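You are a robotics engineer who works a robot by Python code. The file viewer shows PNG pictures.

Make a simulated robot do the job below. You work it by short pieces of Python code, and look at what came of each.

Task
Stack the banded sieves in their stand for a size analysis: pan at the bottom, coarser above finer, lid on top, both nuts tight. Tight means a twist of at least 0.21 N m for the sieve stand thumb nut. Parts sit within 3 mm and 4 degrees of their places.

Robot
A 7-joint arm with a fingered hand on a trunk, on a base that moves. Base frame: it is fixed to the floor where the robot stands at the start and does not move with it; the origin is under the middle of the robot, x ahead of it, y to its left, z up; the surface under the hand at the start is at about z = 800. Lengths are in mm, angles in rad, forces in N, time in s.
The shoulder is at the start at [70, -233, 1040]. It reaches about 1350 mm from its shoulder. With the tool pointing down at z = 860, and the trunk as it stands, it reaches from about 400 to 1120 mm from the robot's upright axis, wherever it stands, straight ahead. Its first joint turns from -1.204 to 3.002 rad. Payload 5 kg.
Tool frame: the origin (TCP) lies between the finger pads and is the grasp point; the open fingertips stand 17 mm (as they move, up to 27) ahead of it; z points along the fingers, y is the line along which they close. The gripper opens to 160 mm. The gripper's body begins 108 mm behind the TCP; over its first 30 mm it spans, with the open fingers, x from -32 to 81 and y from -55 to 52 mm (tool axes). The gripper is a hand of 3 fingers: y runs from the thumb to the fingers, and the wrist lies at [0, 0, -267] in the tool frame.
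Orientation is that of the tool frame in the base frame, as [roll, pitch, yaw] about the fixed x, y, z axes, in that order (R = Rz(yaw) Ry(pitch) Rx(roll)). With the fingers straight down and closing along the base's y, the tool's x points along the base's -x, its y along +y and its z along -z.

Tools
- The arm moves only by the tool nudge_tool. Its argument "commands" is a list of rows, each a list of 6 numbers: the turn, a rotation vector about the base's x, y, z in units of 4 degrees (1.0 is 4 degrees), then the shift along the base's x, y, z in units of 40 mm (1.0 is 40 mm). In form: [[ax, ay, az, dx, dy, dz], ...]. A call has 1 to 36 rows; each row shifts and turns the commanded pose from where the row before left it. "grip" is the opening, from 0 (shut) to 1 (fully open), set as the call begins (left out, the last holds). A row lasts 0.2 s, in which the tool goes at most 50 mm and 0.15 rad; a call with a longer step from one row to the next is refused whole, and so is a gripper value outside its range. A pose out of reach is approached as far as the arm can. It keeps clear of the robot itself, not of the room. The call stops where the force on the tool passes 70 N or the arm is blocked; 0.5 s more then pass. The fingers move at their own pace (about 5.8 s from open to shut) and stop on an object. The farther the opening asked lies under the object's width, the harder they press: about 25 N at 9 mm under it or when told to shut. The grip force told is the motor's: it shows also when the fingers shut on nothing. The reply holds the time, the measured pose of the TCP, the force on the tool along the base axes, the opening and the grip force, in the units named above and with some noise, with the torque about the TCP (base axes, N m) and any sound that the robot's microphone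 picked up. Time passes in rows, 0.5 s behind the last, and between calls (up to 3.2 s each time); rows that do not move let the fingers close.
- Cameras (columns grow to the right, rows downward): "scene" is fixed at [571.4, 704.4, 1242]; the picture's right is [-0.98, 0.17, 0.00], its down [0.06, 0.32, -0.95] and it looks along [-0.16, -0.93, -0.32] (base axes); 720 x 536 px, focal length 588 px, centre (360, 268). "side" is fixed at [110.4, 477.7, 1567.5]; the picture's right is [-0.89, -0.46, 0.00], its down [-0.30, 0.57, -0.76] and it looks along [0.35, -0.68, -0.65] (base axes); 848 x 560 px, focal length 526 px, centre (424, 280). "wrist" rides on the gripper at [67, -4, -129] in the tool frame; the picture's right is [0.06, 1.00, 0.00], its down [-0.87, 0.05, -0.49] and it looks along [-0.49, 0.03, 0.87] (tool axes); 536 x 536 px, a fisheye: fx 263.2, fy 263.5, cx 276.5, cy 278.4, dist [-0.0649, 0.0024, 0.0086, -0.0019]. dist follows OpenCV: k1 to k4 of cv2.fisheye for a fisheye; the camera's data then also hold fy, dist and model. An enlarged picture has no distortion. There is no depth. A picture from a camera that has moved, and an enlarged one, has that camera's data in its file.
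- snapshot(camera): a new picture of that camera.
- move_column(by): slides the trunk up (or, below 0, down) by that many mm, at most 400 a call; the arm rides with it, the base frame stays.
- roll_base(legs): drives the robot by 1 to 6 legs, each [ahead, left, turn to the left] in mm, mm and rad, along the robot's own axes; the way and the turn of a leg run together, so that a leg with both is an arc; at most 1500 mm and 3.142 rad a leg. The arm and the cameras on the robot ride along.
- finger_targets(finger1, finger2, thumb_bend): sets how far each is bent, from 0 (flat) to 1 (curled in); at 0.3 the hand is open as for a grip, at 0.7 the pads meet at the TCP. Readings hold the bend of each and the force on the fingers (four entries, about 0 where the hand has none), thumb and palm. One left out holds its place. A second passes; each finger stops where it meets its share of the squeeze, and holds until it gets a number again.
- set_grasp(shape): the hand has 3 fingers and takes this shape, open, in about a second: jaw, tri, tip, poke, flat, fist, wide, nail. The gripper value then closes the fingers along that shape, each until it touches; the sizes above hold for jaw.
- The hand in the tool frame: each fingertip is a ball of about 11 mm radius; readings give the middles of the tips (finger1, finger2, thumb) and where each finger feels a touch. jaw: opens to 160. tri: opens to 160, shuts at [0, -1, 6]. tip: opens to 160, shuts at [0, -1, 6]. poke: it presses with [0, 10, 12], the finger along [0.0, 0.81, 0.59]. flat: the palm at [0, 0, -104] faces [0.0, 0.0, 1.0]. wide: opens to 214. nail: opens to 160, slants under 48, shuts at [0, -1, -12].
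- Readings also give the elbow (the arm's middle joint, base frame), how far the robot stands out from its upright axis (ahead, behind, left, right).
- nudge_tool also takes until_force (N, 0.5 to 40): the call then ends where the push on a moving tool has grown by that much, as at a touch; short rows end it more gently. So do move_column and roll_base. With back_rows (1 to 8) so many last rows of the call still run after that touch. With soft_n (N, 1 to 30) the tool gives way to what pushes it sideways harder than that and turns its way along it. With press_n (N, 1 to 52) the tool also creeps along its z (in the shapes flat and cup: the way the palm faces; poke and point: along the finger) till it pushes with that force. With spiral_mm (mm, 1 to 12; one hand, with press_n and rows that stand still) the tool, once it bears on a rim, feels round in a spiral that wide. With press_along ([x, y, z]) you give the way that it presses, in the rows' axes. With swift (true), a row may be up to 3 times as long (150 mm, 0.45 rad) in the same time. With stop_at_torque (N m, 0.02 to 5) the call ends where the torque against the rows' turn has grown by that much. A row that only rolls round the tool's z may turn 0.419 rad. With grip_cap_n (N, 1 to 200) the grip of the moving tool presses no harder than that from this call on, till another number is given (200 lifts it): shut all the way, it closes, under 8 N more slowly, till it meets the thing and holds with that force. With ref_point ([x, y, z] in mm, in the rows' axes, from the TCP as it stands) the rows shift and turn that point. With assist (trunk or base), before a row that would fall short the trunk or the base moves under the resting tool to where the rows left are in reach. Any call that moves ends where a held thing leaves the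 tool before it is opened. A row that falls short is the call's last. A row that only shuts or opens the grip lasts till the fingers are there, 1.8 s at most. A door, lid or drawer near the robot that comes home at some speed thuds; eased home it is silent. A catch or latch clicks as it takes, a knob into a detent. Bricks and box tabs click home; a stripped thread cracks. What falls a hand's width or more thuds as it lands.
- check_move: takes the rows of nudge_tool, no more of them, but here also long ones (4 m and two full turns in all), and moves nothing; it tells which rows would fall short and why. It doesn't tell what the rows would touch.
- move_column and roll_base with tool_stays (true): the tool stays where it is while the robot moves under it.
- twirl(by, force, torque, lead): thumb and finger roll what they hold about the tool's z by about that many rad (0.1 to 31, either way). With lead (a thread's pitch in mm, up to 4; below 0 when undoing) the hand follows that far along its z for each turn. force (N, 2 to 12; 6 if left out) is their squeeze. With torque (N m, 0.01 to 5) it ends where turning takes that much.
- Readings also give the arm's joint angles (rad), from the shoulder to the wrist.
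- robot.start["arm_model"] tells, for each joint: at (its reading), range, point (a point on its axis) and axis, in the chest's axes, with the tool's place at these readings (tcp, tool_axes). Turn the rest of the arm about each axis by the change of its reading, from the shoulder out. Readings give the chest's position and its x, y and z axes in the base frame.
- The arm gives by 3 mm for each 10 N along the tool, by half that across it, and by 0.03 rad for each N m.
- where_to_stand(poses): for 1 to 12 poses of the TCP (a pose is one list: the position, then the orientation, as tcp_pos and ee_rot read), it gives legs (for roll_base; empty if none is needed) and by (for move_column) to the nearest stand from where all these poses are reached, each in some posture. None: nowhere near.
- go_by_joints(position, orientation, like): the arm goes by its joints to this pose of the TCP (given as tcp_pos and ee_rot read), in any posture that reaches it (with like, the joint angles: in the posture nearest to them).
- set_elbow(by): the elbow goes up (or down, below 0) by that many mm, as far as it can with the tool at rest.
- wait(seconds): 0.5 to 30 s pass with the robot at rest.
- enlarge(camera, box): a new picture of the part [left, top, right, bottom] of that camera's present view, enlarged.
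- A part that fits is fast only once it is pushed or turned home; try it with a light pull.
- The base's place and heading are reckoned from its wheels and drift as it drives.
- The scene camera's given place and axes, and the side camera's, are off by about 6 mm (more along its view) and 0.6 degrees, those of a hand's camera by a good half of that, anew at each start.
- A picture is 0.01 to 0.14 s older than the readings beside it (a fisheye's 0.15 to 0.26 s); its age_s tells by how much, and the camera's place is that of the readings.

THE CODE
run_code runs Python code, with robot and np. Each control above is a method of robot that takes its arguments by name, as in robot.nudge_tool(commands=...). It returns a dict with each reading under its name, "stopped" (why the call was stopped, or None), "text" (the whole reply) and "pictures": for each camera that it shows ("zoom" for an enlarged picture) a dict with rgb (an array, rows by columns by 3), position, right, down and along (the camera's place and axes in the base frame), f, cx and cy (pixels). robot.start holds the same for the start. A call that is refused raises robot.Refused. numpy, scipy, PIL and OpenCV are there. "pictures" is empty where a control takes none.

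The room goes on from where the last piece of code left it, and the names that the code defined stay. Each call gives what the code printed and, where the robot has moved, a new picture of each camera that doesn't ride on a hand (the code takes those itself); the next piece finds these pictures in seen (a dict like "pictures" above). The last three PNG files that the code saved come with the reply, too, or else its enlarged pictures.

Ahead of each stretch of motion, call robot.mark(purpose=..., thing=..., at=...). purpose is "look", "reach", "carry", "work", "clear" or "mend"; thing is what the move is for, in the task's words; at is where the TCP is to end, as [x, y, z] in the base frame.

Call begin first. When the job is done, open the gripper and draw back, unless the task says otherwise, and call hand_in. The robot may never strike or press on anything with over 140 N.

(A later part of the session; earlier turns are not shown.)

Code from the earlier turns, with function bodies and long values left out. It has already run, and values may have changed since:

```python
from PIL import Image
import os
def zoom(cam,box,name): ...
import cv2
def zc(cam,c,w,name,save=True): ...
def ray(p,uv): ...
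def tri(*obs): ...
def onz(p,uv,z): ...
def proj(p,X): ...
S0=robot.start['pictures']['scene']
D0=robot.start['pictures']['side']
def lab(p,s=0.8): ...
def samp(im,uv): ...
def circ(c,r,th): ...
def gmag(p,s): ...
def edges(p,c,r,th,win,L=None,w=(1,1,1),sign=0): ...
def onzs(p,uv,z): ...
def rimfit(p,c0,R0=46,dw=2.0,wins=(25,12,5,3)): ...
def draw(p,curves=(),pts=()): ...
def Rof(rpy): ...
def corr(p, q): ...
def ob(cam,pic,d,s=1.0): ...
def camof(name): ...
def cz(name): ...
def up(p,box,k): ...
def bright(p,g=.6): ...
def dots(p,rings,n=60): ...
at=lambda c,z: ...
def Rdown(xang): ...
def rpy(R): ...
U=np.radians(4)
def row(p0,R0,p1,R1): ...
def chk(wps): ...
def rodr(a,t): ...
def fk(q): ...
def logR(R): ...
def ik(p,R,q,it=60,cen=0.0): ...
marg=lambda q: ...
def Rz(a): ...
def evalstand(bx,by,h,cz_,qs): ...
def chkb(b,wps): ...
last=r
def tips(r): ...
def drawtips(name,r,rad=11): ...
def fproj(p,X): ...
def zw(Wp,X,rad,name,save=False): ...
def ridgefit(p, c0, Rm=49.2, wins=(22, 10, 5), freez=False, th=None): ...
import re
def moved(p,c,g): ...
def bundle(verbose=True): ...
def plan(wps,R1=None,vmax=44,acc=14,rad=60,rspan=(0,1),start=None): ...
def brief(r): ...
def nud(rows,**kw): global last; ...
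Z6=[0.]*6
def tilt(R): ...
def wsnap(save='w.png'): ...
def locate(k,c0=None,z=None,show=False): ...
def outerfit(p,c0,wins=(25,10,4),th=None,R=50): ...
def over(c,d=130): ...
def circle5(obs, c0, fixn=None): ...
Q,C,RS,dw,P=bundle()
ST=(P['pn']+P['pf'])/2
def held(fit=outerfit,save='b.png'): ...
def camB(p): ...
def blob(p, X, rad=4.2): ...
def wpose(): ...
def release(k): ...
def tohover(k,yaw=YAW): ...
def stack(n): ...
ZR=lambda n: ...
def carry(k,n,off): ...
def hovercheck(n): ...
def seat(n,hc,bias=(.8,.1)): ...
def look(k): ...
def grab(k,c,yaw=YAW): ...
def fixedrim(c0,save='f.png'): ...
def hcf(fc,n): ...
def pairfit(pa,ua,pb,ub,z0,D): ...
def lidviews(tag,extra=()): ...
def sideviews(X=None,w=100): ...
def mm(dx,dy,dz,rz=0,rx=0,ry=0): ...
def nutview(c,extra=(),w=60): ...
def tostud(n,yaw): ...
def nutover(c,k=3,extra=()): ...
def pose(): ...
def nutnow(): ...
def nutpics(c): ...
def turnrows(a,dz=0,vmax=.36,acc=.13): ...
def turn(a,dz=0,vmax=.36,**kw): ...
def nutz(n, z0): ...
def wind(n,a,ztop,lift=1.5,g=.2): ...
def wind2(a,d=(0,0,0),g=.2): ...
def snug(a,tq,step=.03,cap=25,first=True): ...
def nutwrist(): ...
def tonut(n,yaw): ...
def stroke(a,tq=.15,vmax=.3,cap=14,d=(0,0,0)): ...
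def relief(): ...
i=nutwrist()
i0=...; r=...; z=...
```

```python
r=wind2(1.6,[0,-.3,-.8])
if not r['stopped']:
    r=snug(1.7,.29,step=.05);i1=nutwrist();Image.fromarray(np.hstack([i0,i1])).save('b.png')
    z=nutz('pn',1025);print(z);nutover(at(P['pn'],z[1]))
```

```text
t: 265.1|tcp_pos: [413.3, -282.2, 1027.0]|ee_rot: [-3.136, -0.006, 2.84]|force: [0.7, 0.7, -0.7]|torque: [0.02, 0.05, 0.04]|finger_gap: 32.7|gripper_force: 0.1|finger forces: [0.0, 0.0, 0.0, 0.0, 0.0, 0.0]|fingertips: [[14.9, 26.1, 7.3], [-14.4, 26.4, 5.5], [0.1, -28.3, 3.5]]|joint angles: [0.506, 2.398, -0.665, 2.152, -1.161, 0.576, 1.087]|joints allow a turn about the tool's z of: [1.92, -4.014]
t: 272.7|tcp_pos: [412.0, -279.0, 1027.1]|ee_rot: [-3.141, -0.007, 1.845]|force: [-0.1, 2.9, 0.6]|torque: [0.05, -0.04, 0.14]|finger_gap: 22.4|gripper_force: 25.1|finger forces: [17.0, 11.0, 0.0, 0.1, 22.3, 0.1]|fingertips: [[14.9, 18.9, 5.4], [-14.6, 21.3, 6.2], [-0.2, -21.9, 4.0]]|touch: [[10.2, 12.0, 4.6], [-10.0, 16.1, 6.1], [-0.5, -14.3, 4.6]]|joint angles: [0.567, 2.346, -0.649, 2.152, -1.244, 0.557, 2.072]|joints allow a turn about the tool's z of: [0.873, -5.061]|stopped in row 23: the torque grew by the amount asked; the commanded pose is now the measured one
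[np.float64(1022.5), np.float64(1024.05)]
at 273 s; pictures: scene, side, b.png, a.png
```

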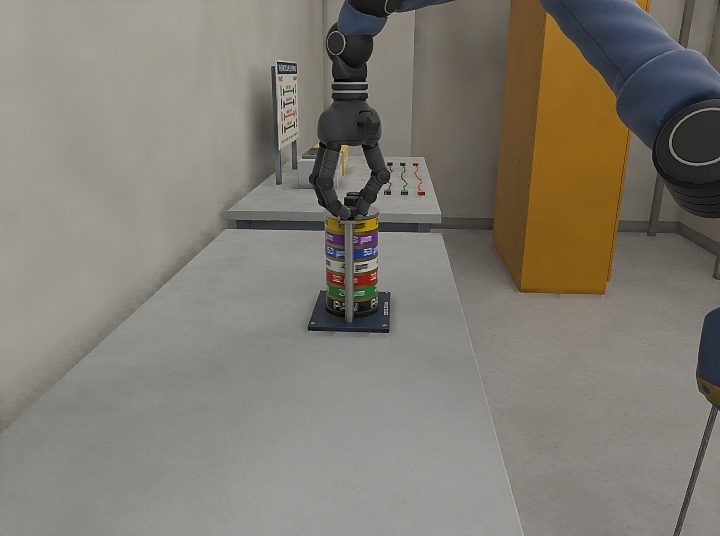

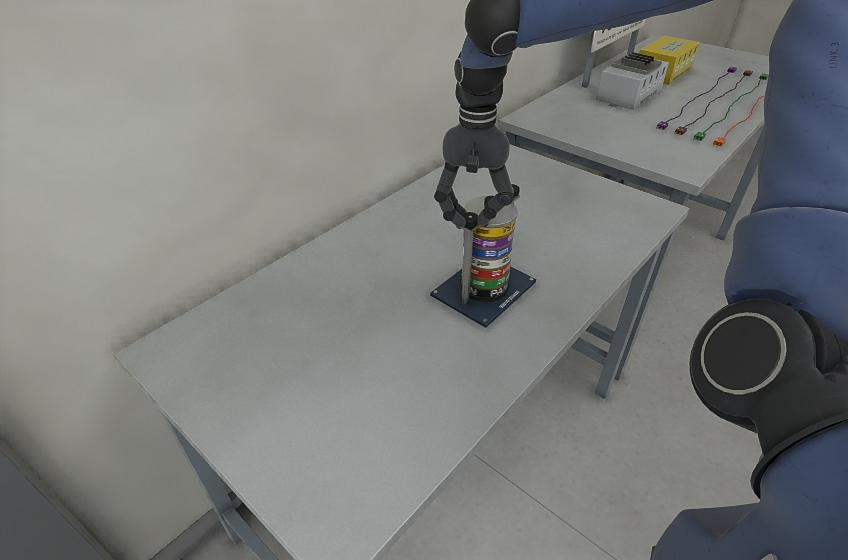

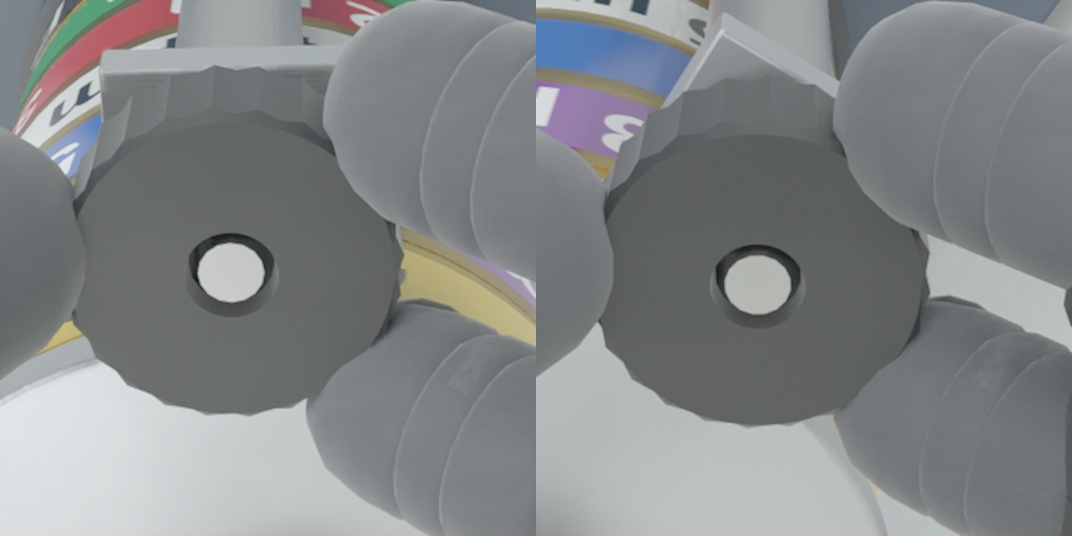

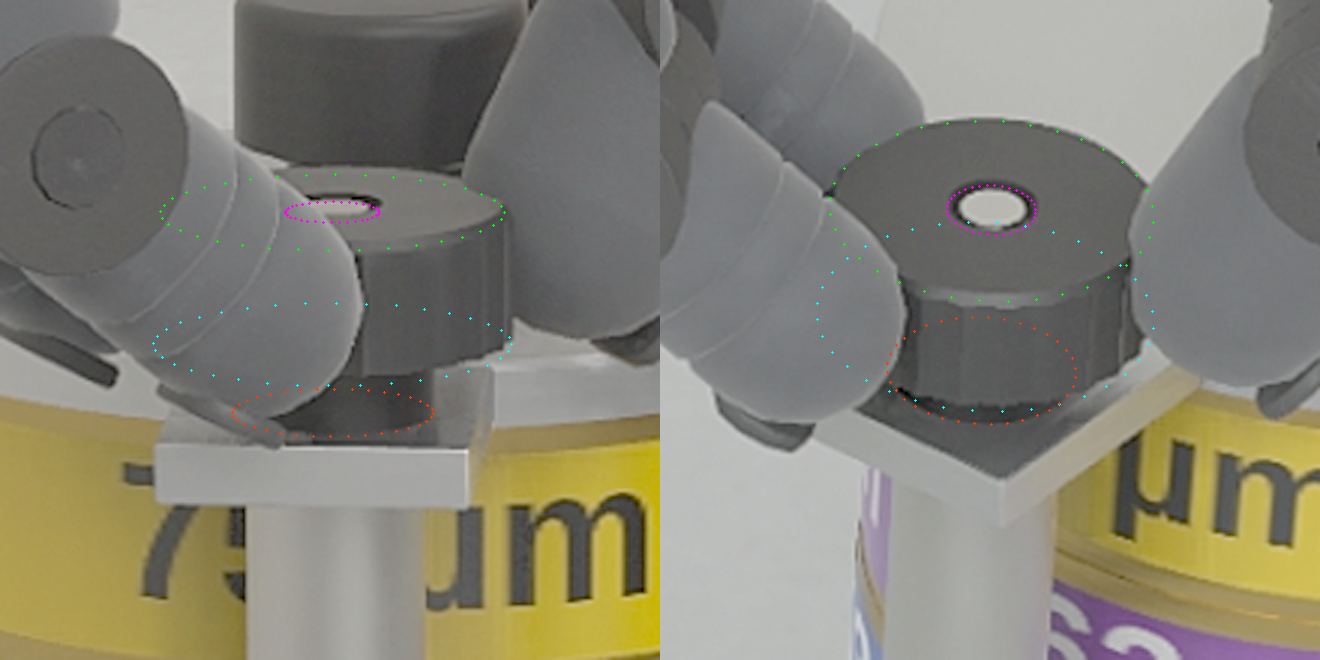

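```python
r=snug(.09,.33,step=.03,first=False);i2=nutwrist();Image.fromarray(np.hstack([i1,i2])).save('b.png')
```

```text
t: 273.7|tcp_pos: [411.7, -276.9, 1026.2]|ee_rot: [-3.14, -0.01, 1.756]|force: [-0.6, 3.5, 1.4]|torque: [0.0, -0.06, 0.19]|finger_gap: 22.4|gripper_force: 25.6|finger forces: [14.8, 12.3, 0.0, 0.1, 20.5, 0.1]|fingertips: [[15.3, 18.2, 4.5], [-14.6, 21.3, 6.2], [-0.2, -21.9, 4.0]]|touch: [[8.5, 12.8, 5.2], [-10.5, 14.6, 6.1], [-2.0, -13.3, 3.9]]|joint angles: [0.574, 2.34, -0.649, 2.154, -1.251, 0.557, 2.162]|joints allow a turn about the tool's z of: [0.873, -5.236]
at 274 s; pictures: scene, side, b.png
```

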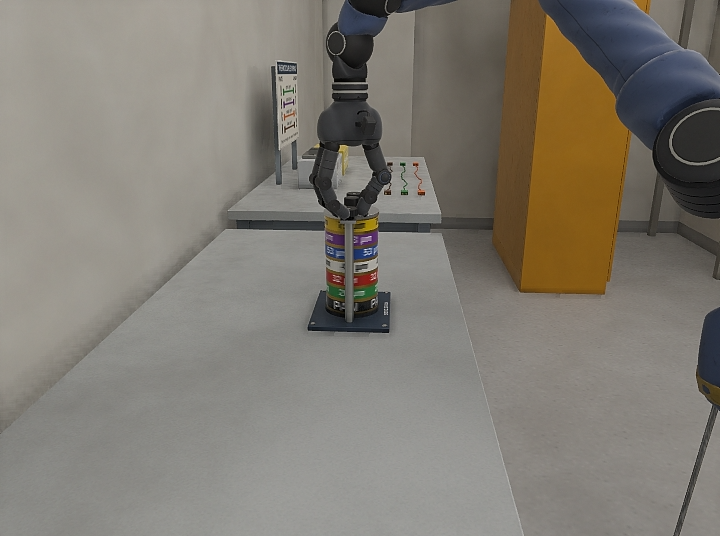

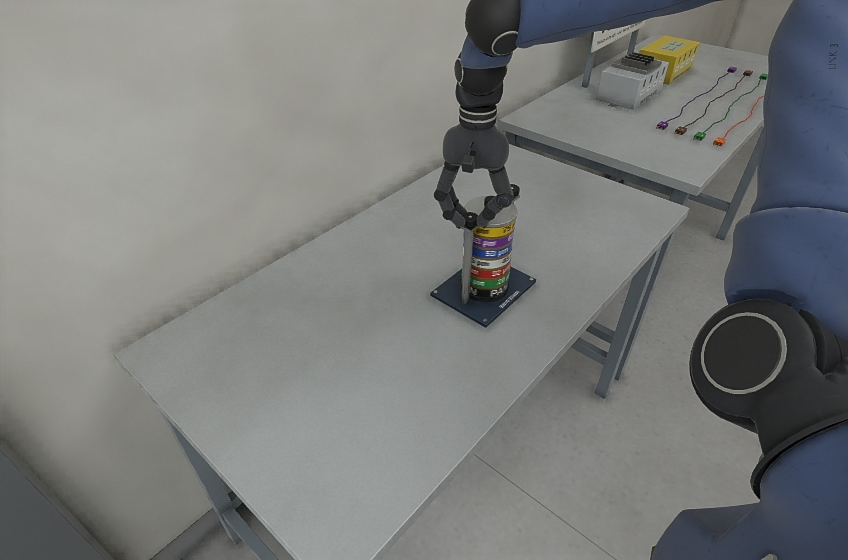

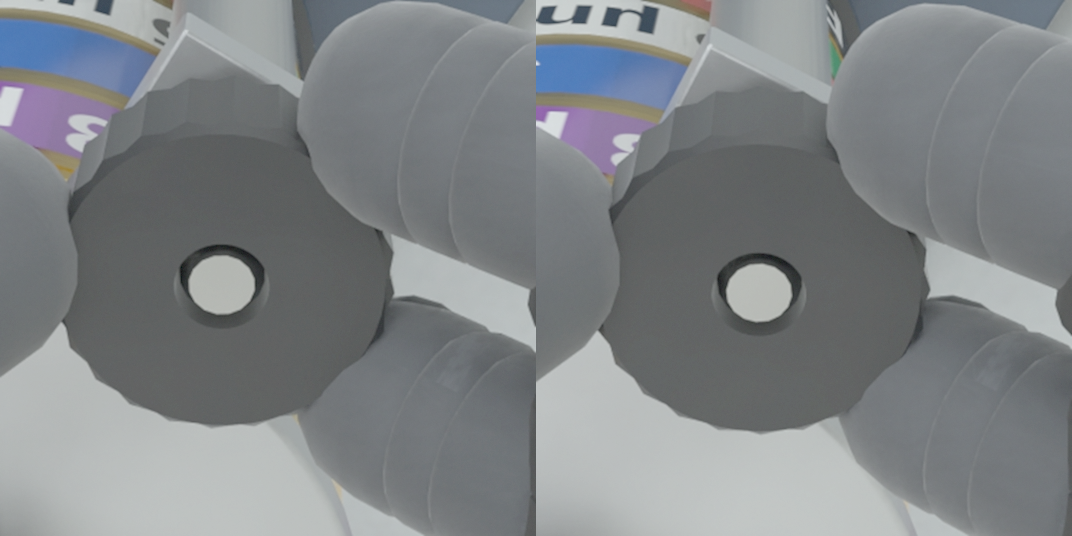

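```python
def knurl(img,uv,p):
    q=dict(p);q['rgb']=img;pw,Rw=wpose();c=onz(q,uv,(pw+Rw@[0,3,3])[2]);L=lab(q,.7)[...,0]
    a0=np.arctan2(Rw[1,0],Rw[0,0]);th=np.linspace(np.pi-.75,np.pi+.75,400)
    v=np.mean([samp(L,proj(q,circ(c-[0,0,.6],rr,a0+th))) for rr in(15.6,15.8,16.0,16.2)],0)
    return th,v
import matplotlib;matplotlib.use('Agg')
```

```text
Traceback (most recent call last):
  File "code77", line 7, in <module>
    import matplotlib;matplotlib.use('Agg')
    ^^^^^^^^^^^^^^^^^
ModuleNotFoundError: No module named 'matplotlib'
at 274 s; pictures: none, as the robot has not moved
```

```python
def crop(i,c): return cv2.resize(i[c[1]+60:c[1]+160,c[0]-170:c[0]+170],None,fx=4,fy=4,interpolation=cv2.INTER_CUBIC)
def crop2(i,c): return cv2.resize(i[c[1]-220:c[1]-120,c[0]-170:c[0]+170],None,fx=4,fy=4,interpolation=cv2.INTER_CUBIC)
Image.fromarray(np.vstack([crop(i1,(222,286)),crop(i2,(223,294)),crop2(i1,(222,286)),crop2(i2,(223,294))])).save('b.png')
```

```text
at 274 s; pictures: b.png
```

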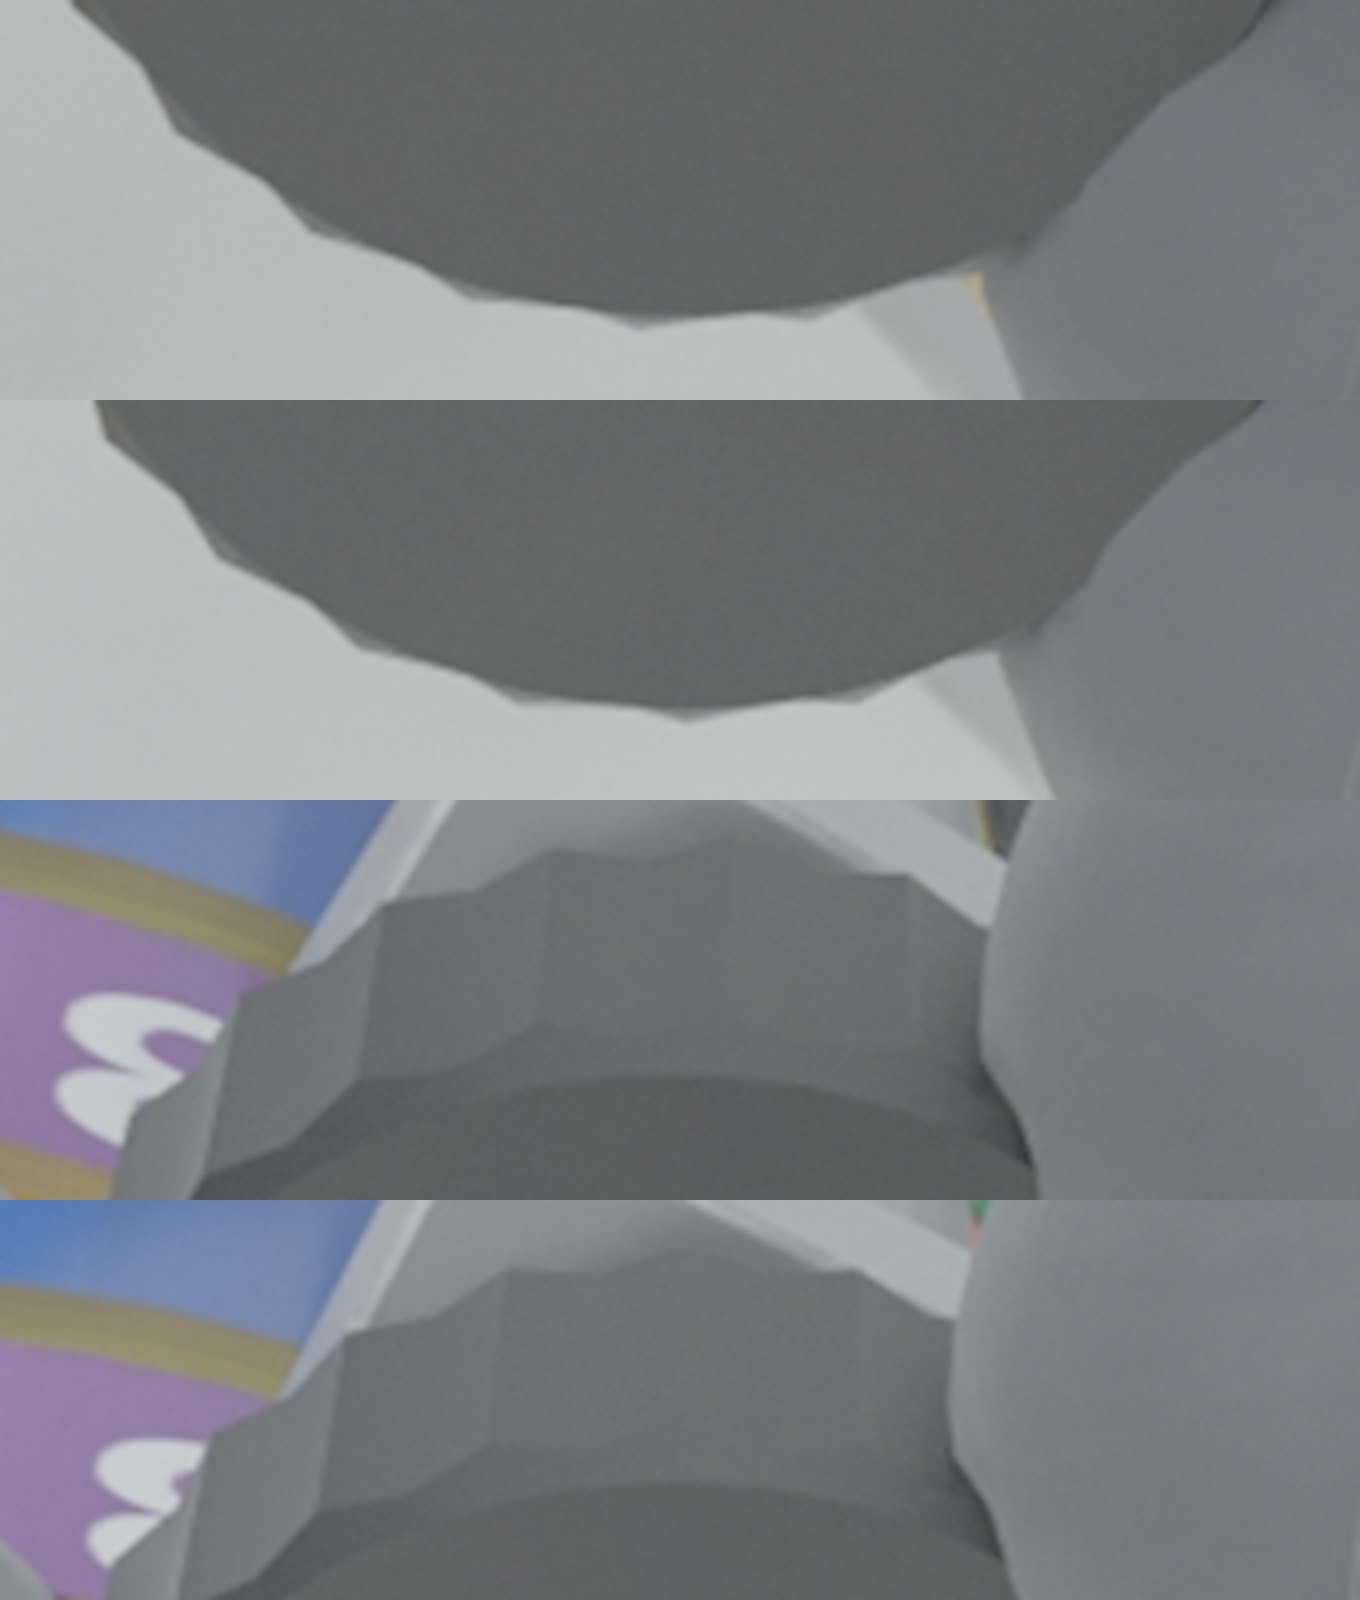

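```python
robot.mark(purpose='mend',thing='thumb nut',at=list(at(P['pn'],1025)))
p0,R0=pose();d=R0@[-1.6,-.3,1.2]
r=nud([Z6,mm(*d)],grip=.2);i3=nutwrist();print(proj(cz('n_w'),wpose()[0]+wpose()[1]@[0,2.8,2.5]));Image.fromarray(np.hstack([i2,i3])).save('b.png');nutpics(at(P['pn'],1024.6))
```

```text
t: 275.2|tcp_pos: [411.6, -280.2, 1024.8]|ee_rot: [-3.14, -0.009, 1.751]|force: [0.4, 1.3, 0.5]|torque: [0.01, 0.0, 0.0]|finger_gap: 30.4|gripper_force: 0.1|finger forces: [1.2, 0.1, 0.1, 0.1, 0.0, 0.1]|fingertips: [[15.1, 24.0, 5.1], [-15.2, 26.6, 7.1], [0.1, -25.8, 3.8]]|touch: [[10.5, 16.6, 4.5], -, -]|joint angles: [0.576, 2.34, -0.654, 2.152, -1.251, 0.555, 2.164]|joints allow a turn about the tool's z of: [0.873, -5.236]
[235.96 271.21]
at 275 s; pictures: scene, side, b.png, a.png
```

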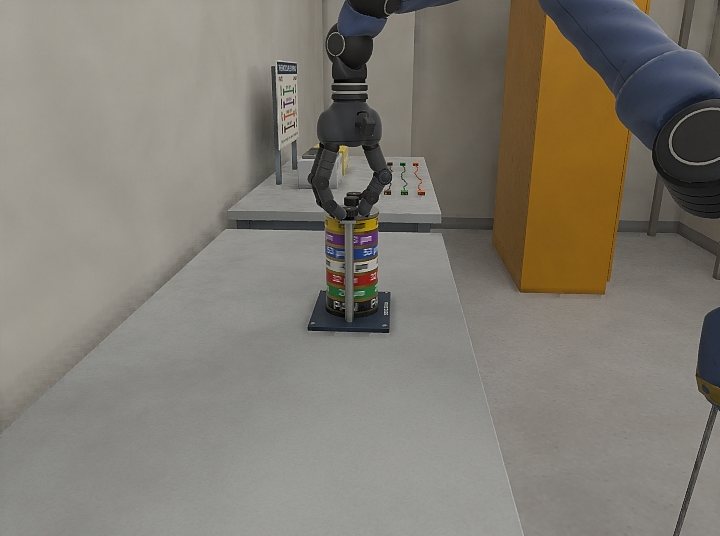

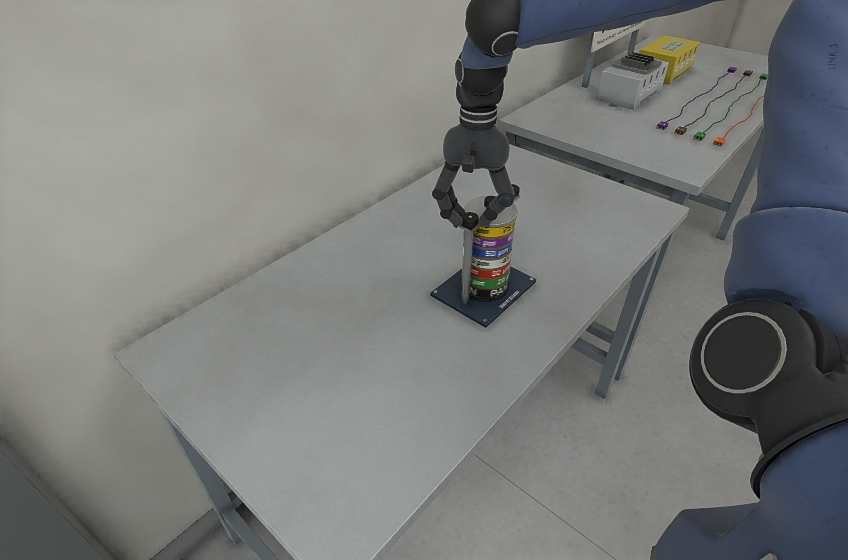

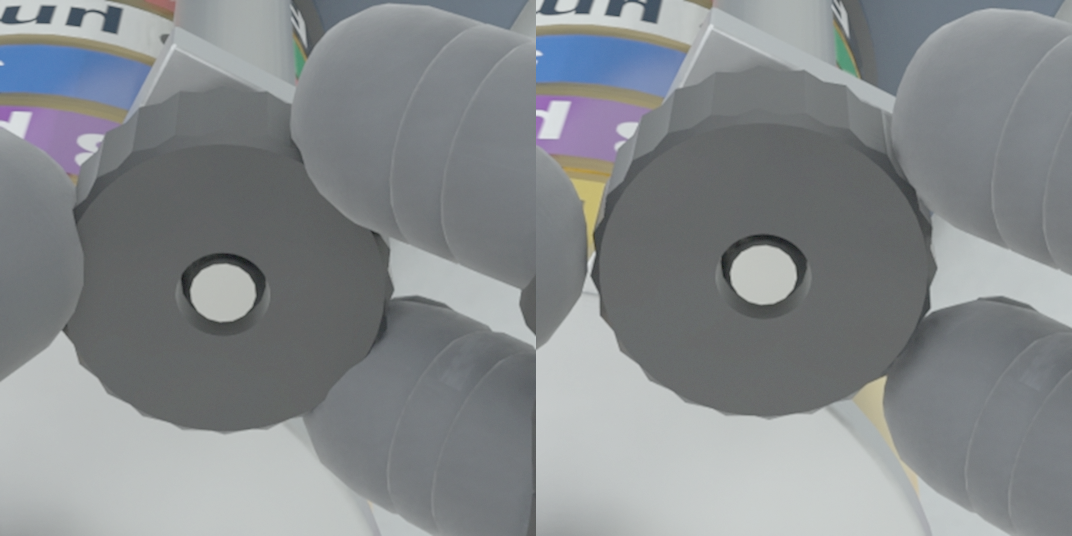

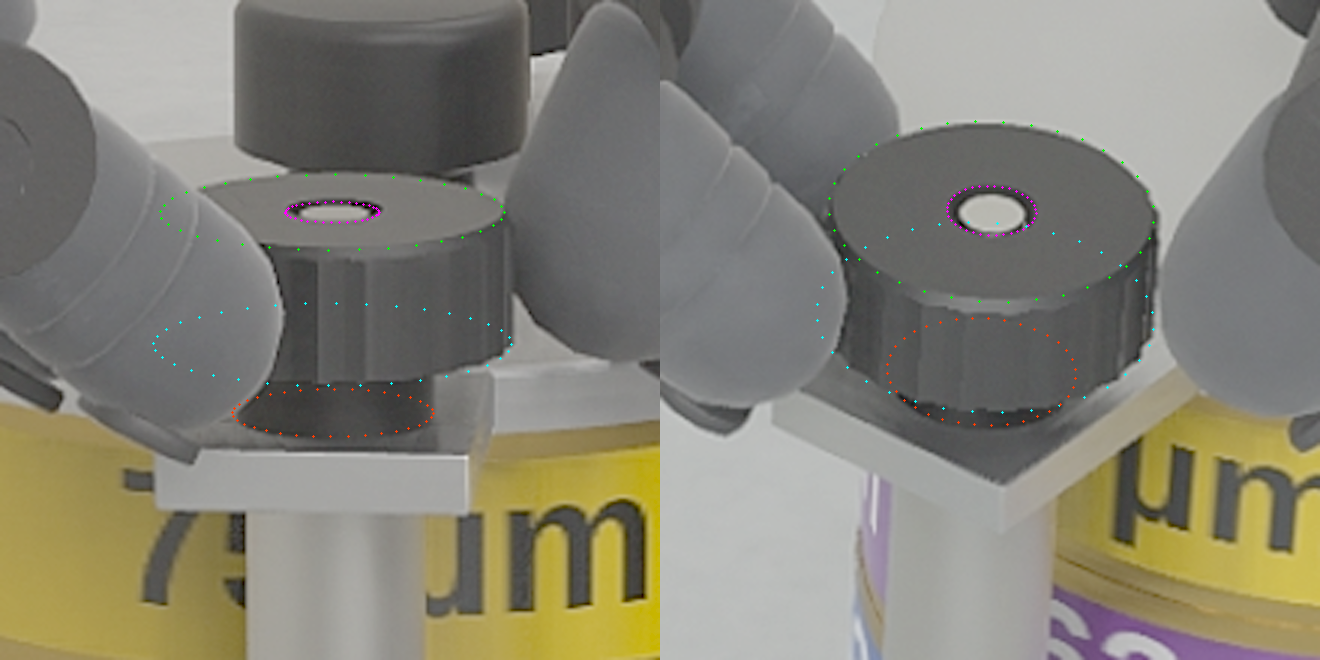

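```python
robot.mark(purpose='work',thing='thumb nut',at=list(at(P['pn'],1025)))
r=nud([Z6],grip=0.0,grip_cap_n=25);i4=nutwrist()
r=snug(.09,.48,step=.03,first=False);i5=nutwrist();Image.fromarray(np.hstack([i3,i4,i5])).save('b.png')
```

```text
t: 276.3|tcp_pos: [410.9, -281.1, 1023.2]|ee_rot: [-3.14, -0.009, 1.749]|force: [-1.2, 0.4, 0.6]|mean force: [-0.19, 0.12, 0.57]|torque: [0.03, -0.02, -0.02]|finger_gap: 24.8|gripper_force: 17.7|finger forces: [6.9, 8.3, 0.0, 0.0, 15.6, 0.0]|fingertips: [[14.7, 23.2, 4.8], [-15.3, 21.3, 5.9], [0.1, -21.0, 4.3]]|touch: [[9.2, 16.6, 4.7], [-10.3, 15.1, 6.0], [-1.2, -11.9, 4.0]]|joint angles: [0.578, 2.34, -0.656, 2.154, -1.25, 0.553, 2.166]|joints allow a turn about the tool's z of: [0.873, -5.236]
t: 277.4|tcp_pos: [411.3, -280.6, 1023.2]|ee_rot: [-3.137, -0.011, 1.667]|force: [-2.0, -1.4, -0.5]|torque: [0.01, -0.02, 0.13]|finger_gap: 24.1|gripper_force: 25.3|finger forces: [9.6, 8.8, 0.1, 0.0, 18.7, 0.0]|fingertips: [[14.8, 21.4, 4.5], [-15.3, 21.3, 5.9], [0.1, -21.0, 4.3]]|touch: [[11.2, 15.6, 5.4], [-11.6, 13.9, 6.5], [-0.7, -12.3, 4.2]]|joint angles: [0.583, 2.337, -0.653, 2.152, -1.258, 0.555, 2.248]|joints allow a turn about the tool's z of: [0.698, -5.236]
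at 277 s; pictures: scene, side, b.png
```

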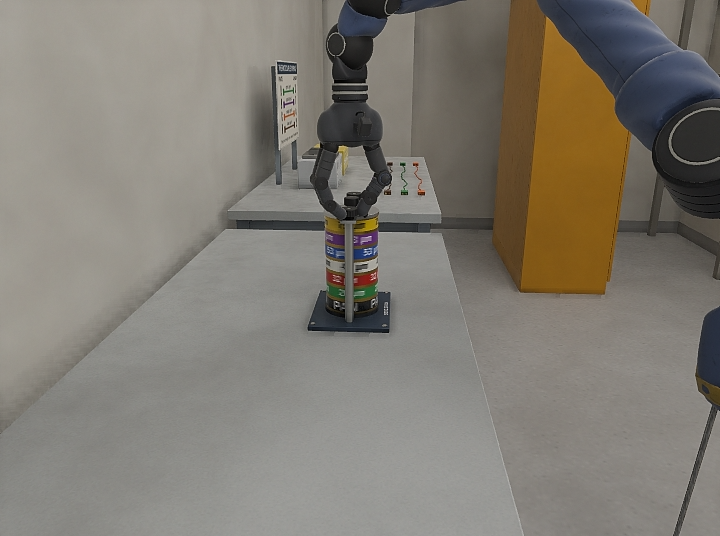

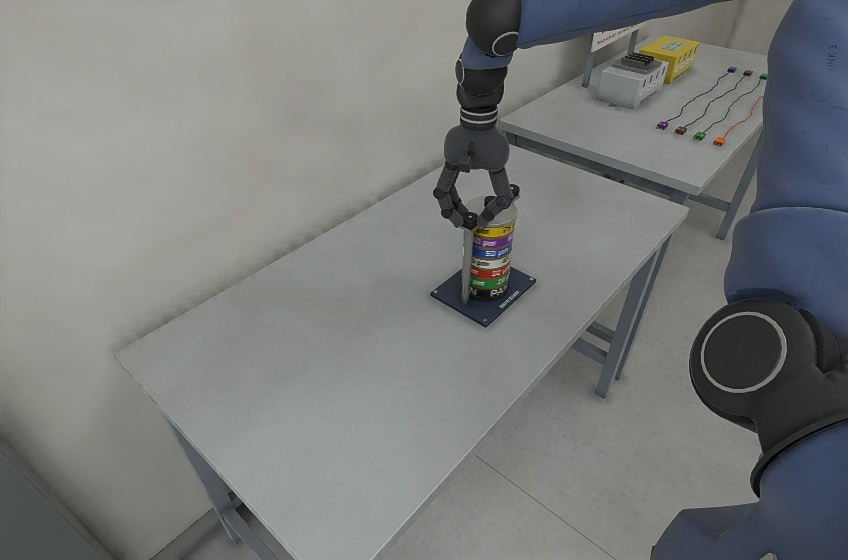

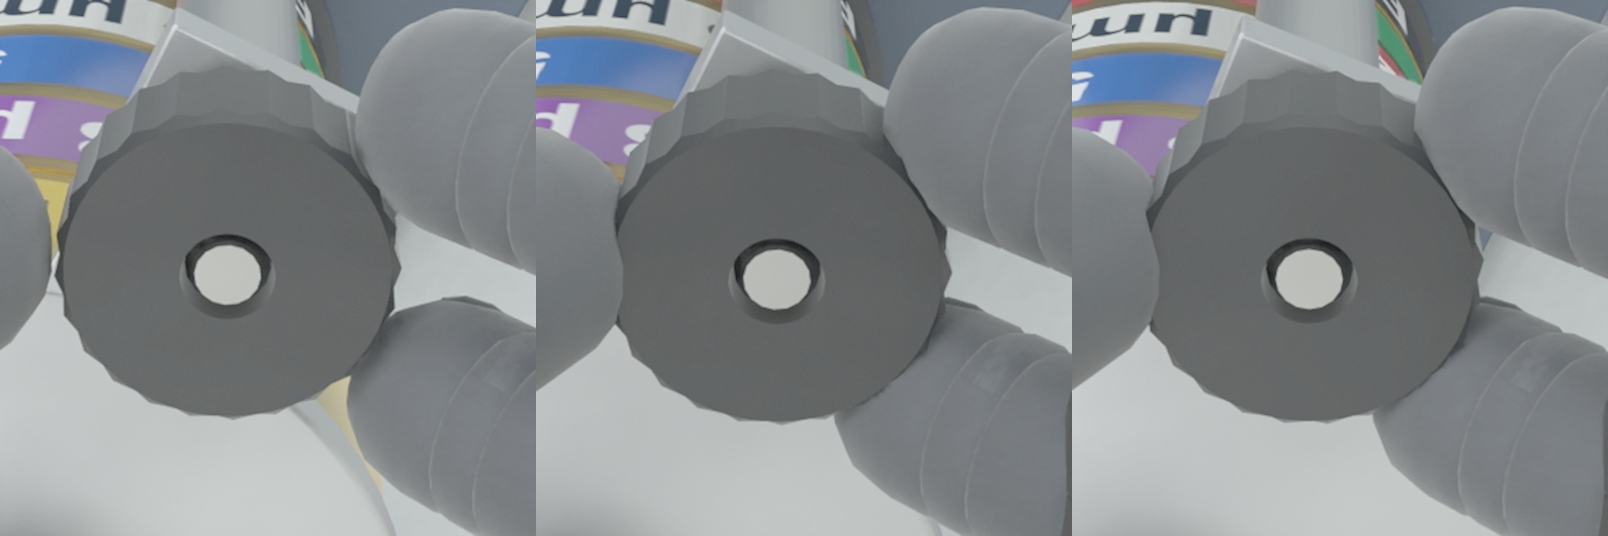

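```python
last=robot.wait(seconds=.5);brief(last);b0=(last['torque'][2]+.13)/2 if abs(last['torque'][2]-.13)<.06 else last['torque'][2]
print('baseline',b0)
r=snug(.2,round(.32-b0,2),step=.04,first=False);i6=nutwrist();Image.fromarray(np.hstack([i5,i6])).save('b.png')
```

```text
t: 277.9|tcp_pos: [411.3, -280.6, 1023.2]|ee_rot: [-3.137, -0.011, 1.668]|force: [-1.2, -0.7, 0.1]|mean force: [-0.96, -1.18, 0.04]|torque: [0.01, -0.02, 0.16]|finger_gap: 24.2|gripper_force: 25.3|finger forces: [10.6, 10.2, 0.1, 0.1, 20.5, 0.0]|fingertips: [[14.8, 21.4, 4.5], [-15.3, 21.3, 5.9], [0.1, -21.0, 4.3]]|touch: [[11.8, 16.2, 5.4], [-11.3, 14.1, 5.8], [-1.0, -12.5, 4.0]]|joint angles: [0.583, 2.337, -0.653, 2.152, -1.258, 0.553, 2.248]
baseline 0.14500000000000002
t: 279.2|tcp_pos: [411.4, -280.2, 1023.0]|ee_rot: [-3.139, -0.009, 1.556]|force: [-1.0, 0.8, 0.4]|torque: [-0.01, -0.02, 0.25]|finger_gap: 23.8|gripper_force: 24.7|finger forces: [13.1, 10.6, 0.0, 0.0, 22.5, 0.1]|fingertips: [[15.6, 20.7, 4.7], [-15.3, 21.3, 5.9], [0.1, -21.0, 4.3]]|touch: [[10.8, 15.0, 4.7], [-11.7, 13.7, 6.4], [-0.3, -11.8, 4.5]]|joint angles: [0.586, 2.328, -0.651, 2.152, -1.269, 0.55, 2.358]|joints allow a turn about the tool's z of: [0.524, -5.411]|stopped in row 4: the torque grew by the amount asked; the commanded pose is now the measured one
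at 279 s; pictures: scene, side, b.png
```

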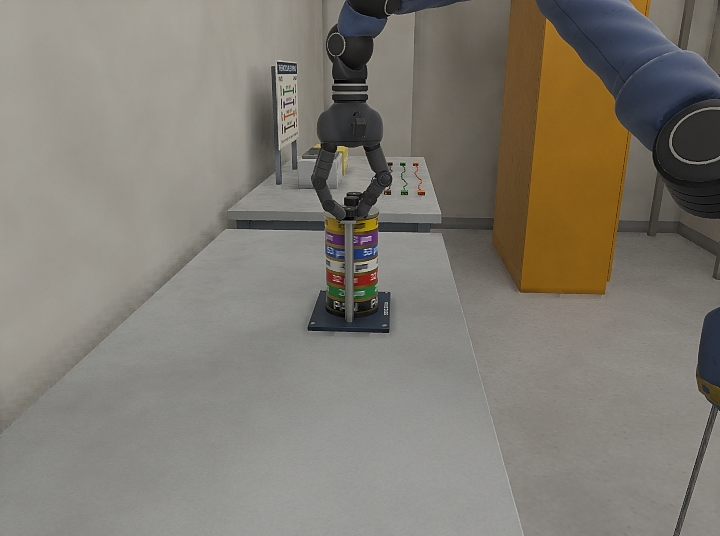

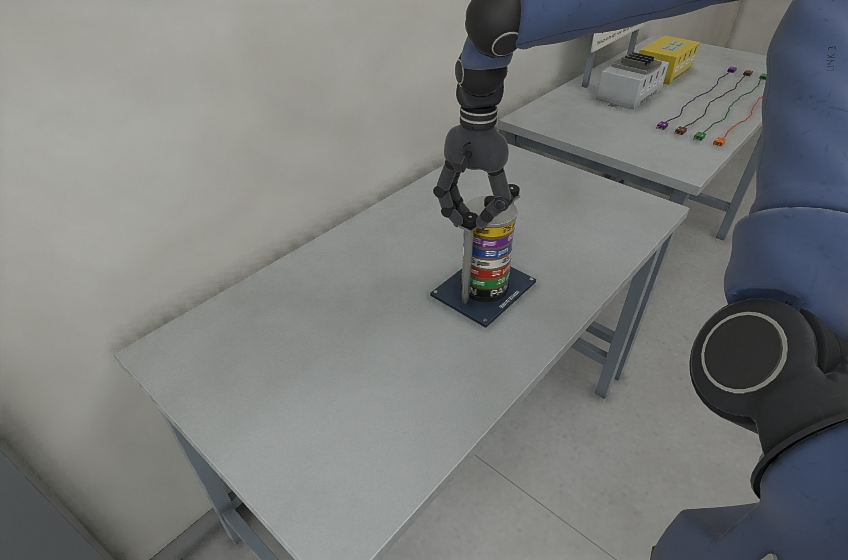

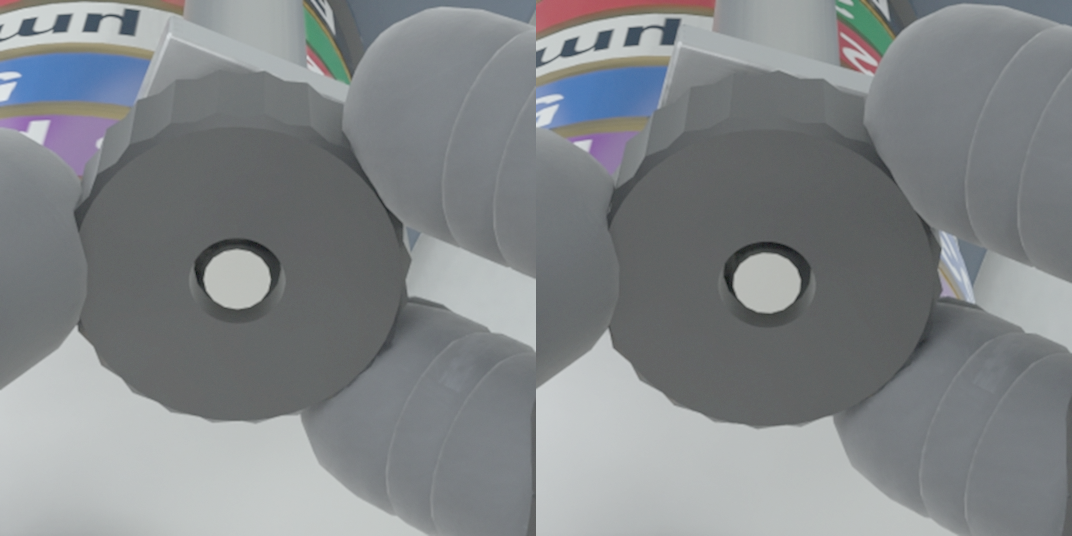

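```python
import glob,json
fs=sorted(glob.glob('**/*_zoom.png',recursive=True),key=lambda s:int(os.path.basename(s).split('_')[0]))
print(len(fs),fs[-3:])
for f in fs[-62:]:
    im=Image.open(f);print(f,im.size,str(im.info)[:330] if f==fs[-1] else re.findall(r'"(?:f|cx|cy)": [-\d.]+',str(im.info)))
```

```text
271 ['pics/643_zoom.png', 'pics/647_zoom.png', 'pics/653_zoom.png']
pics/487_zoom.png (720, 536) []
pics/488_zoom.png (848, 560) []
pics/491_zoom.png (720, 536) []
pics/492_zoom.png (848, 560) []
pics/496_zoom.png (720, 536) []
pics/497_zoom.png (848, 560) []
pics/500_zoom.png (720, 536) []
pics/501_zoom.png (848, 560) []
pics/504_zoom.png (720, 536) []
pics/505_zoom.png (848, 560) []
pics/507_zoom.png (720, 536) []
pics/508_zoom.png (848, 560) []
pics/512_zoom.png (720, 536) []
pics/513_zoom.png (848, 560) []
pics/517_zoom.png (720, 536) []
pics/518_zoom.png (848, 560) []
pics/522_zoom.png (720, 536) []
pics/523_zoom.png (848, 560) []
pics/527_zoom.png (720, 536) []
pics/528_zoom.png (848, 560) []
pics/532_zoom.png (536, 536) []
pics/536_zoom.png (536, 536) []
pics/541_zoom.png (536, 536) []
pics/547_zoom.png (536, 536) []
pics/548_zoom.png (720, 536) []
pics/549_zoom.png (848, 560) []
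pics/555_zoom.png (536, 536) []
pics/559_zoom.png (536, 536) []
pics/560_zoom.png (720, 536) []
pics/561_zoom.png (848, 560) []
pics/567_zoom.png (536, 536) []
pics/568_zoom.png (720, 536) []
pics/569_zoom.png (848, 560) []
pics/573_zoom.png (720, 536) []
pics/574_zoom.png (848, 560) []
pics/578_zoom.png (720, 536) []
pics/579_zoom.png (848, 560) []
pics/582_zoom.png (536, 536) []
pics/587_zoom.png (536, 536) []
pics/588_zoom.png (720, 536) []
pics/589_zoom.png (848, 560) []
pics/592_zoom.png (720, 536) []
pics/593_zoom.png (848, 560) []
pics/597_zoom.png (536, 536) []
pics/599_zoom.png (720, 536) []
pics/600_zoom.png (848, 560) []
pics/605_zoom.png (536, 536) []
pics/607_zoom.png (720, 536) []
pics/608_zoom.png (848, 560) []
pics/612_zoom.png (720, 536) []
pics/613_zoom.png (848, 560) []
pics/616_zoom.png (536, 536) []
pics/622_zoom.png (536, 536) []
pics/623_zoom.png (720, 536) []
pics/624_zoom.png (848, 560) []
pics/629_zoom.png (536, 536) []
pics/634_zoom.png (536, 536) []
pics/637_zoom.png (720, 536) []
pics/638_zoom.png (848, 560) []
pics/643_zoom.png (536, 536) []
pics/647_zoom.png (536, 536) []
pics/653_zoom.png (536, 536) {}
at 279 s; pictures: none, as the robot has not moved
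```

```python
print(last['text'])
print(P, ST)
import os
print(os.getcwd(), sorted(os.listdir('pics'))[-10:] if os.path.isdir('pics') else None)
```

```text
t: 279.2
tcp_pos: [411.4, -280.2, 1023.0]
ee_rot: [-3.139, -0.009, 1.556]
force: [-1.0, 0.8, 0.4]
torque: [-0.01, -0.02, 0.25]
finger_gap: 23.8
gripper_force: 24.7
shape: jaw
bend: [0.65, 0.65, 0.64]
finger forces: [13.1, 10.6, 0.0, 0.0, 22.5, 0.1]
fingertips: [[15.6, 20.7, 4.7], [-15.3, 21.3, 5.9], [0.1, -21.0, 4.3]]
touch: [[10.8, 15.0, 4.7], [-11.7, 13.7, 6.4], [-0.3, -11.8, 4.5]]
joint angles: [0.586, 2.328, -0.651, 2.152, -1.269, 0.55, 2.358]
elbow: [13.8, -454.9, 1462.6]
joints allow a turn about the tool's z of: [0.524, -5.411]
trunk travel left (down, up): [-529.0, 411.0]
robot x, y, heading: [-242.3, 161.2, 0.556]
stands out: [394.0, 280.0, 280.0, 782.0]
chest position: [-236.7, 155.7, 1138.1]
chest axes: [[0.8473, 0.5312, -0.0006], [-0.5312, 0.8473, 0.0056], [0.0035, -0.0045, 1.0]]
stopped in row 4: the torque grew by the amount asked; the commanded pose is now the measured one
{'b1': array([ 444.22, -443.58,  812.9 ]), 'b2': array([ 315.56, -412.87,  812.92]), 'b3': array([ 483.77, -276.38,  812.9 ]), 'b4': array([ 355.42, -246.19,  812.88]), 'h1': array([ 445.54, -138.88,  814.52]), 'h2': array([ 312.67, -110.53,  814.51]), 'kn': array([ 378.94, -124.25,  838.02]), 'nA': array([733.85, 123.78, 819.91]), 'nB': array([832.99, -52.13, 819.9 ]), 'pf': array([ 384.05, -410.44, 1024.45]), 'pn': array([ 415.46, -279.12, 1024.46]), 'f1_0': array([ 544.71, -483.68, 1193.72]), 'f2_0': array([ 575.71, -483.4 , 1193.69]), 'th_0': array([ 560.62, -665.99, 1195.23]), 'f1_1': array([ 475.6 ,   32.96, 1194.47]), 'f2_1': array([ 501.88,   49.22, 1194.7 ]), 'th_1': array([ 585.29, -113.78, 1194.93]), 'f1_2': array([644.39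,  52.49, 871.64]), 'f2_2': array([667.4 ,  71.77, 871.38]), 'th_2': array([748.26, -55.16, 873.88])} [ 399.75 -344.78 1024.45]
/workdir/runs/start0 ['651_wrist.json', '651_wrist.png', '652_wrist.json', '652_wrist.png', '653_zoom.json', '653_zoom.png', '654_scene.json', '654_scene.png', '654_side.json', '654_side.png']
at 279 s; pictures: none, as the robot has not moved
```

```python
import json
for n in (527,528,573,574,607,608,612,613,623,624,637,638):
    try:
        j=json.load(open(f'pics/{n}_zoom.json'));print(n,{k:j[k] for k in j if k in('f','cx','cy','position','box','width','height')})
    except Exception as e: print(n,e)
X=at(P['pf'],1018)
a=zc('scene',proj(corr(S0,Q[0]),X),90,'f_sc',False);b=zc('side',proj(corr(D0,Q[1]),X),100,'f_si',False)
Image.fromarray(np.hstack([bright(a,.75)['rgb'],bright(b,.75)['rgb'][:536]])).save('b.png')
sideviews(None,130)
```

```text
527 {'position': [571.4, 704.4, 1242.0], 'f': 3844.9, 'cx': 392.7, 'cy': 758.2}
528 {'position': [110.4, 477.6, 1567.5], 'f': 3425.5, 'cx': -149.0, 'cy': 879.1}
573 {'position': [571.4, 704.4, 1242.0], 'f': 3844.9, 'cx': 431.9, 'cy': 679.8}
574 {'position': [110.4, 477.6, 1567.5], 'f': 3425.5, 'cx': 124.5, 'cy': 709.8}
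607 {'position': [571.4, 704.4, 1242.0], 'f': 3844.9, 'cx': 431.9, 'cy': 660.2}
608 {'position': [110.4, 477.6, 1567.5], 'f': 3425.5, 'cx': 124.5, 'cy': 696.7}
612 {'position': [571.4, 704.4, 1242.0], 'f': 3844.9, 'cx': 431.9, 'cy': 660.2}
613 {'position': [110.4, 477.6, 1567.5], 'f': 3425.5, 'cx': 124.5, 'cy': 696.7}
623 {'position': [571.4, 704.4, 1242.0], 'f': 3844.9, 'cx': 431.9, 'cy': 660.2}
624 {'position': [110.4, 477.6, 1567.5], 'f': 3425.5, 'cx': 124.5, 'cy': 696.7}
637 {'position': [571.4, 704.4, 1242.0], 'f': 3844.9, 'cx': 431.9, 'cy': 660.2}
638 {'position': [110.4, 477.6, 1567.5], 'f': 3431.5, 'cx': 123.9, 'cy': 694.2}
at 279 s; pictures: b.png, a.png
```

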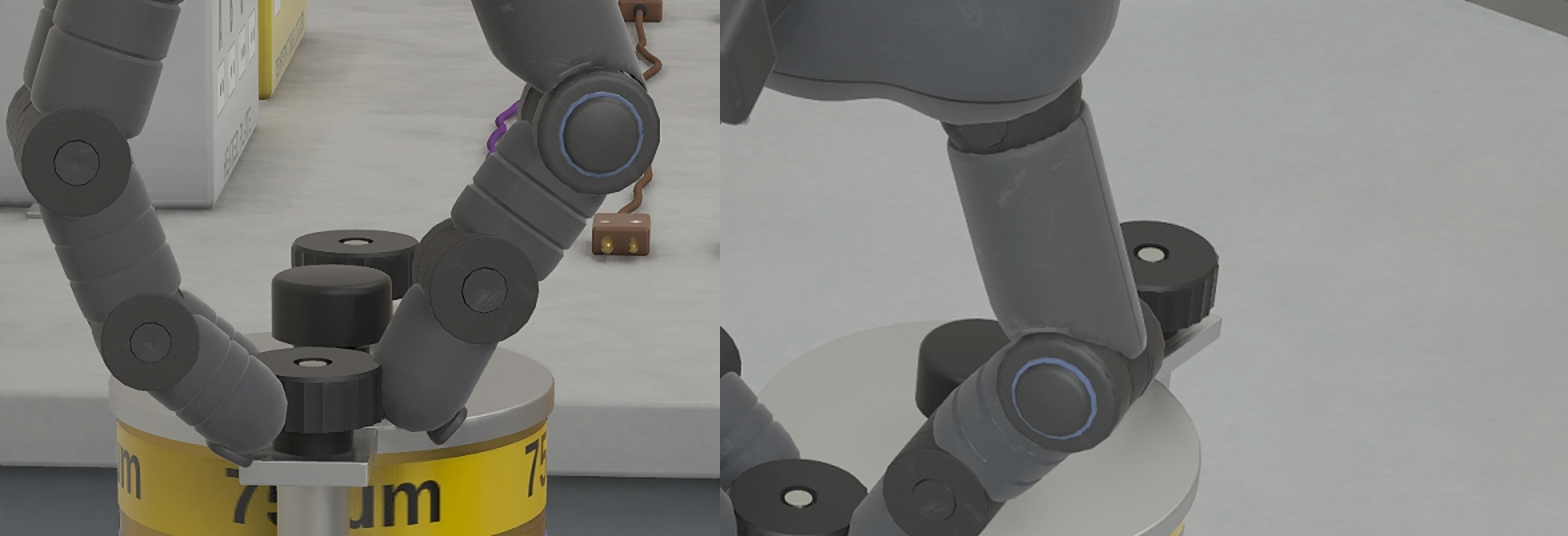

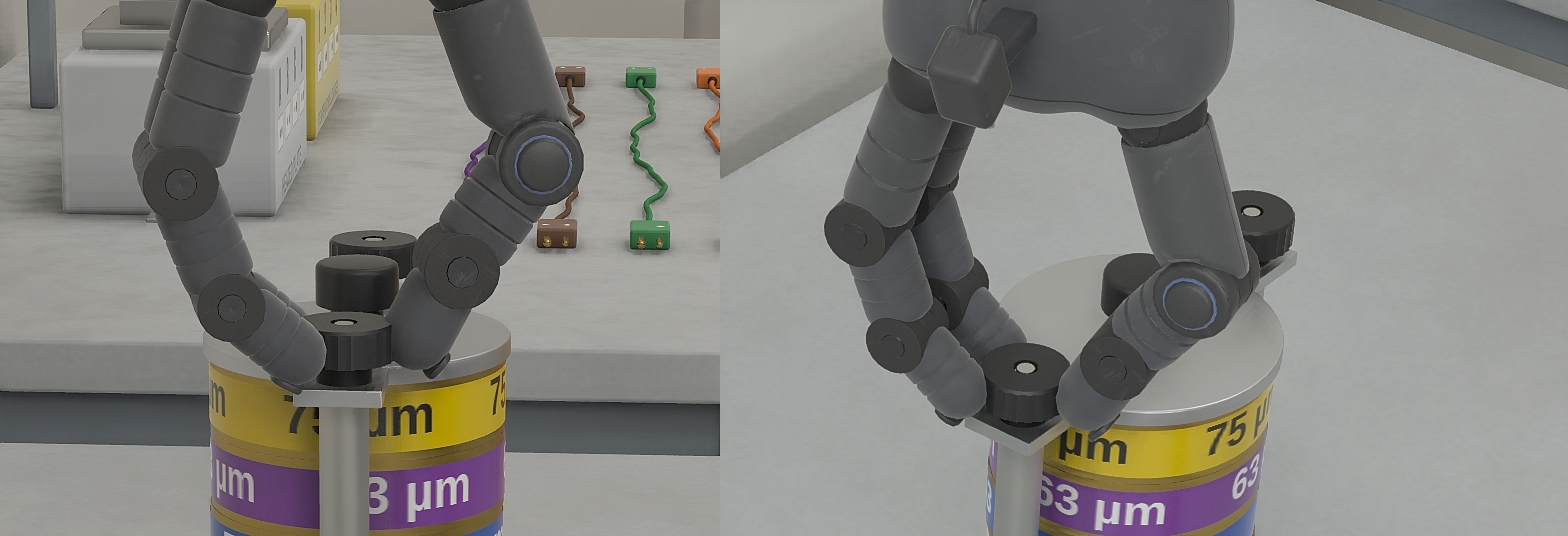

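```python
import cv2
def ld(n): return np.array(Image.open(f'pics/{n}_zoom.png').convert('RGB'))
g=lambda im:(255*(im/255.)**.75).astype(np.uint8)
Image.fromarray(np.vstack([np.hstack([g(ld(574)),g(ld(608))]),np.hstack([g(ld(613)),g(ld(624))])])).save('a.png')
Image.fromarray(np.vstack([np.hstack([g(ld(607)),g(ld(612))]),np.hstack([g(ld(623)),g(ld(637))])])).save('b.png')
```

```text
at 279 s; pictures: a.png, b.png
```

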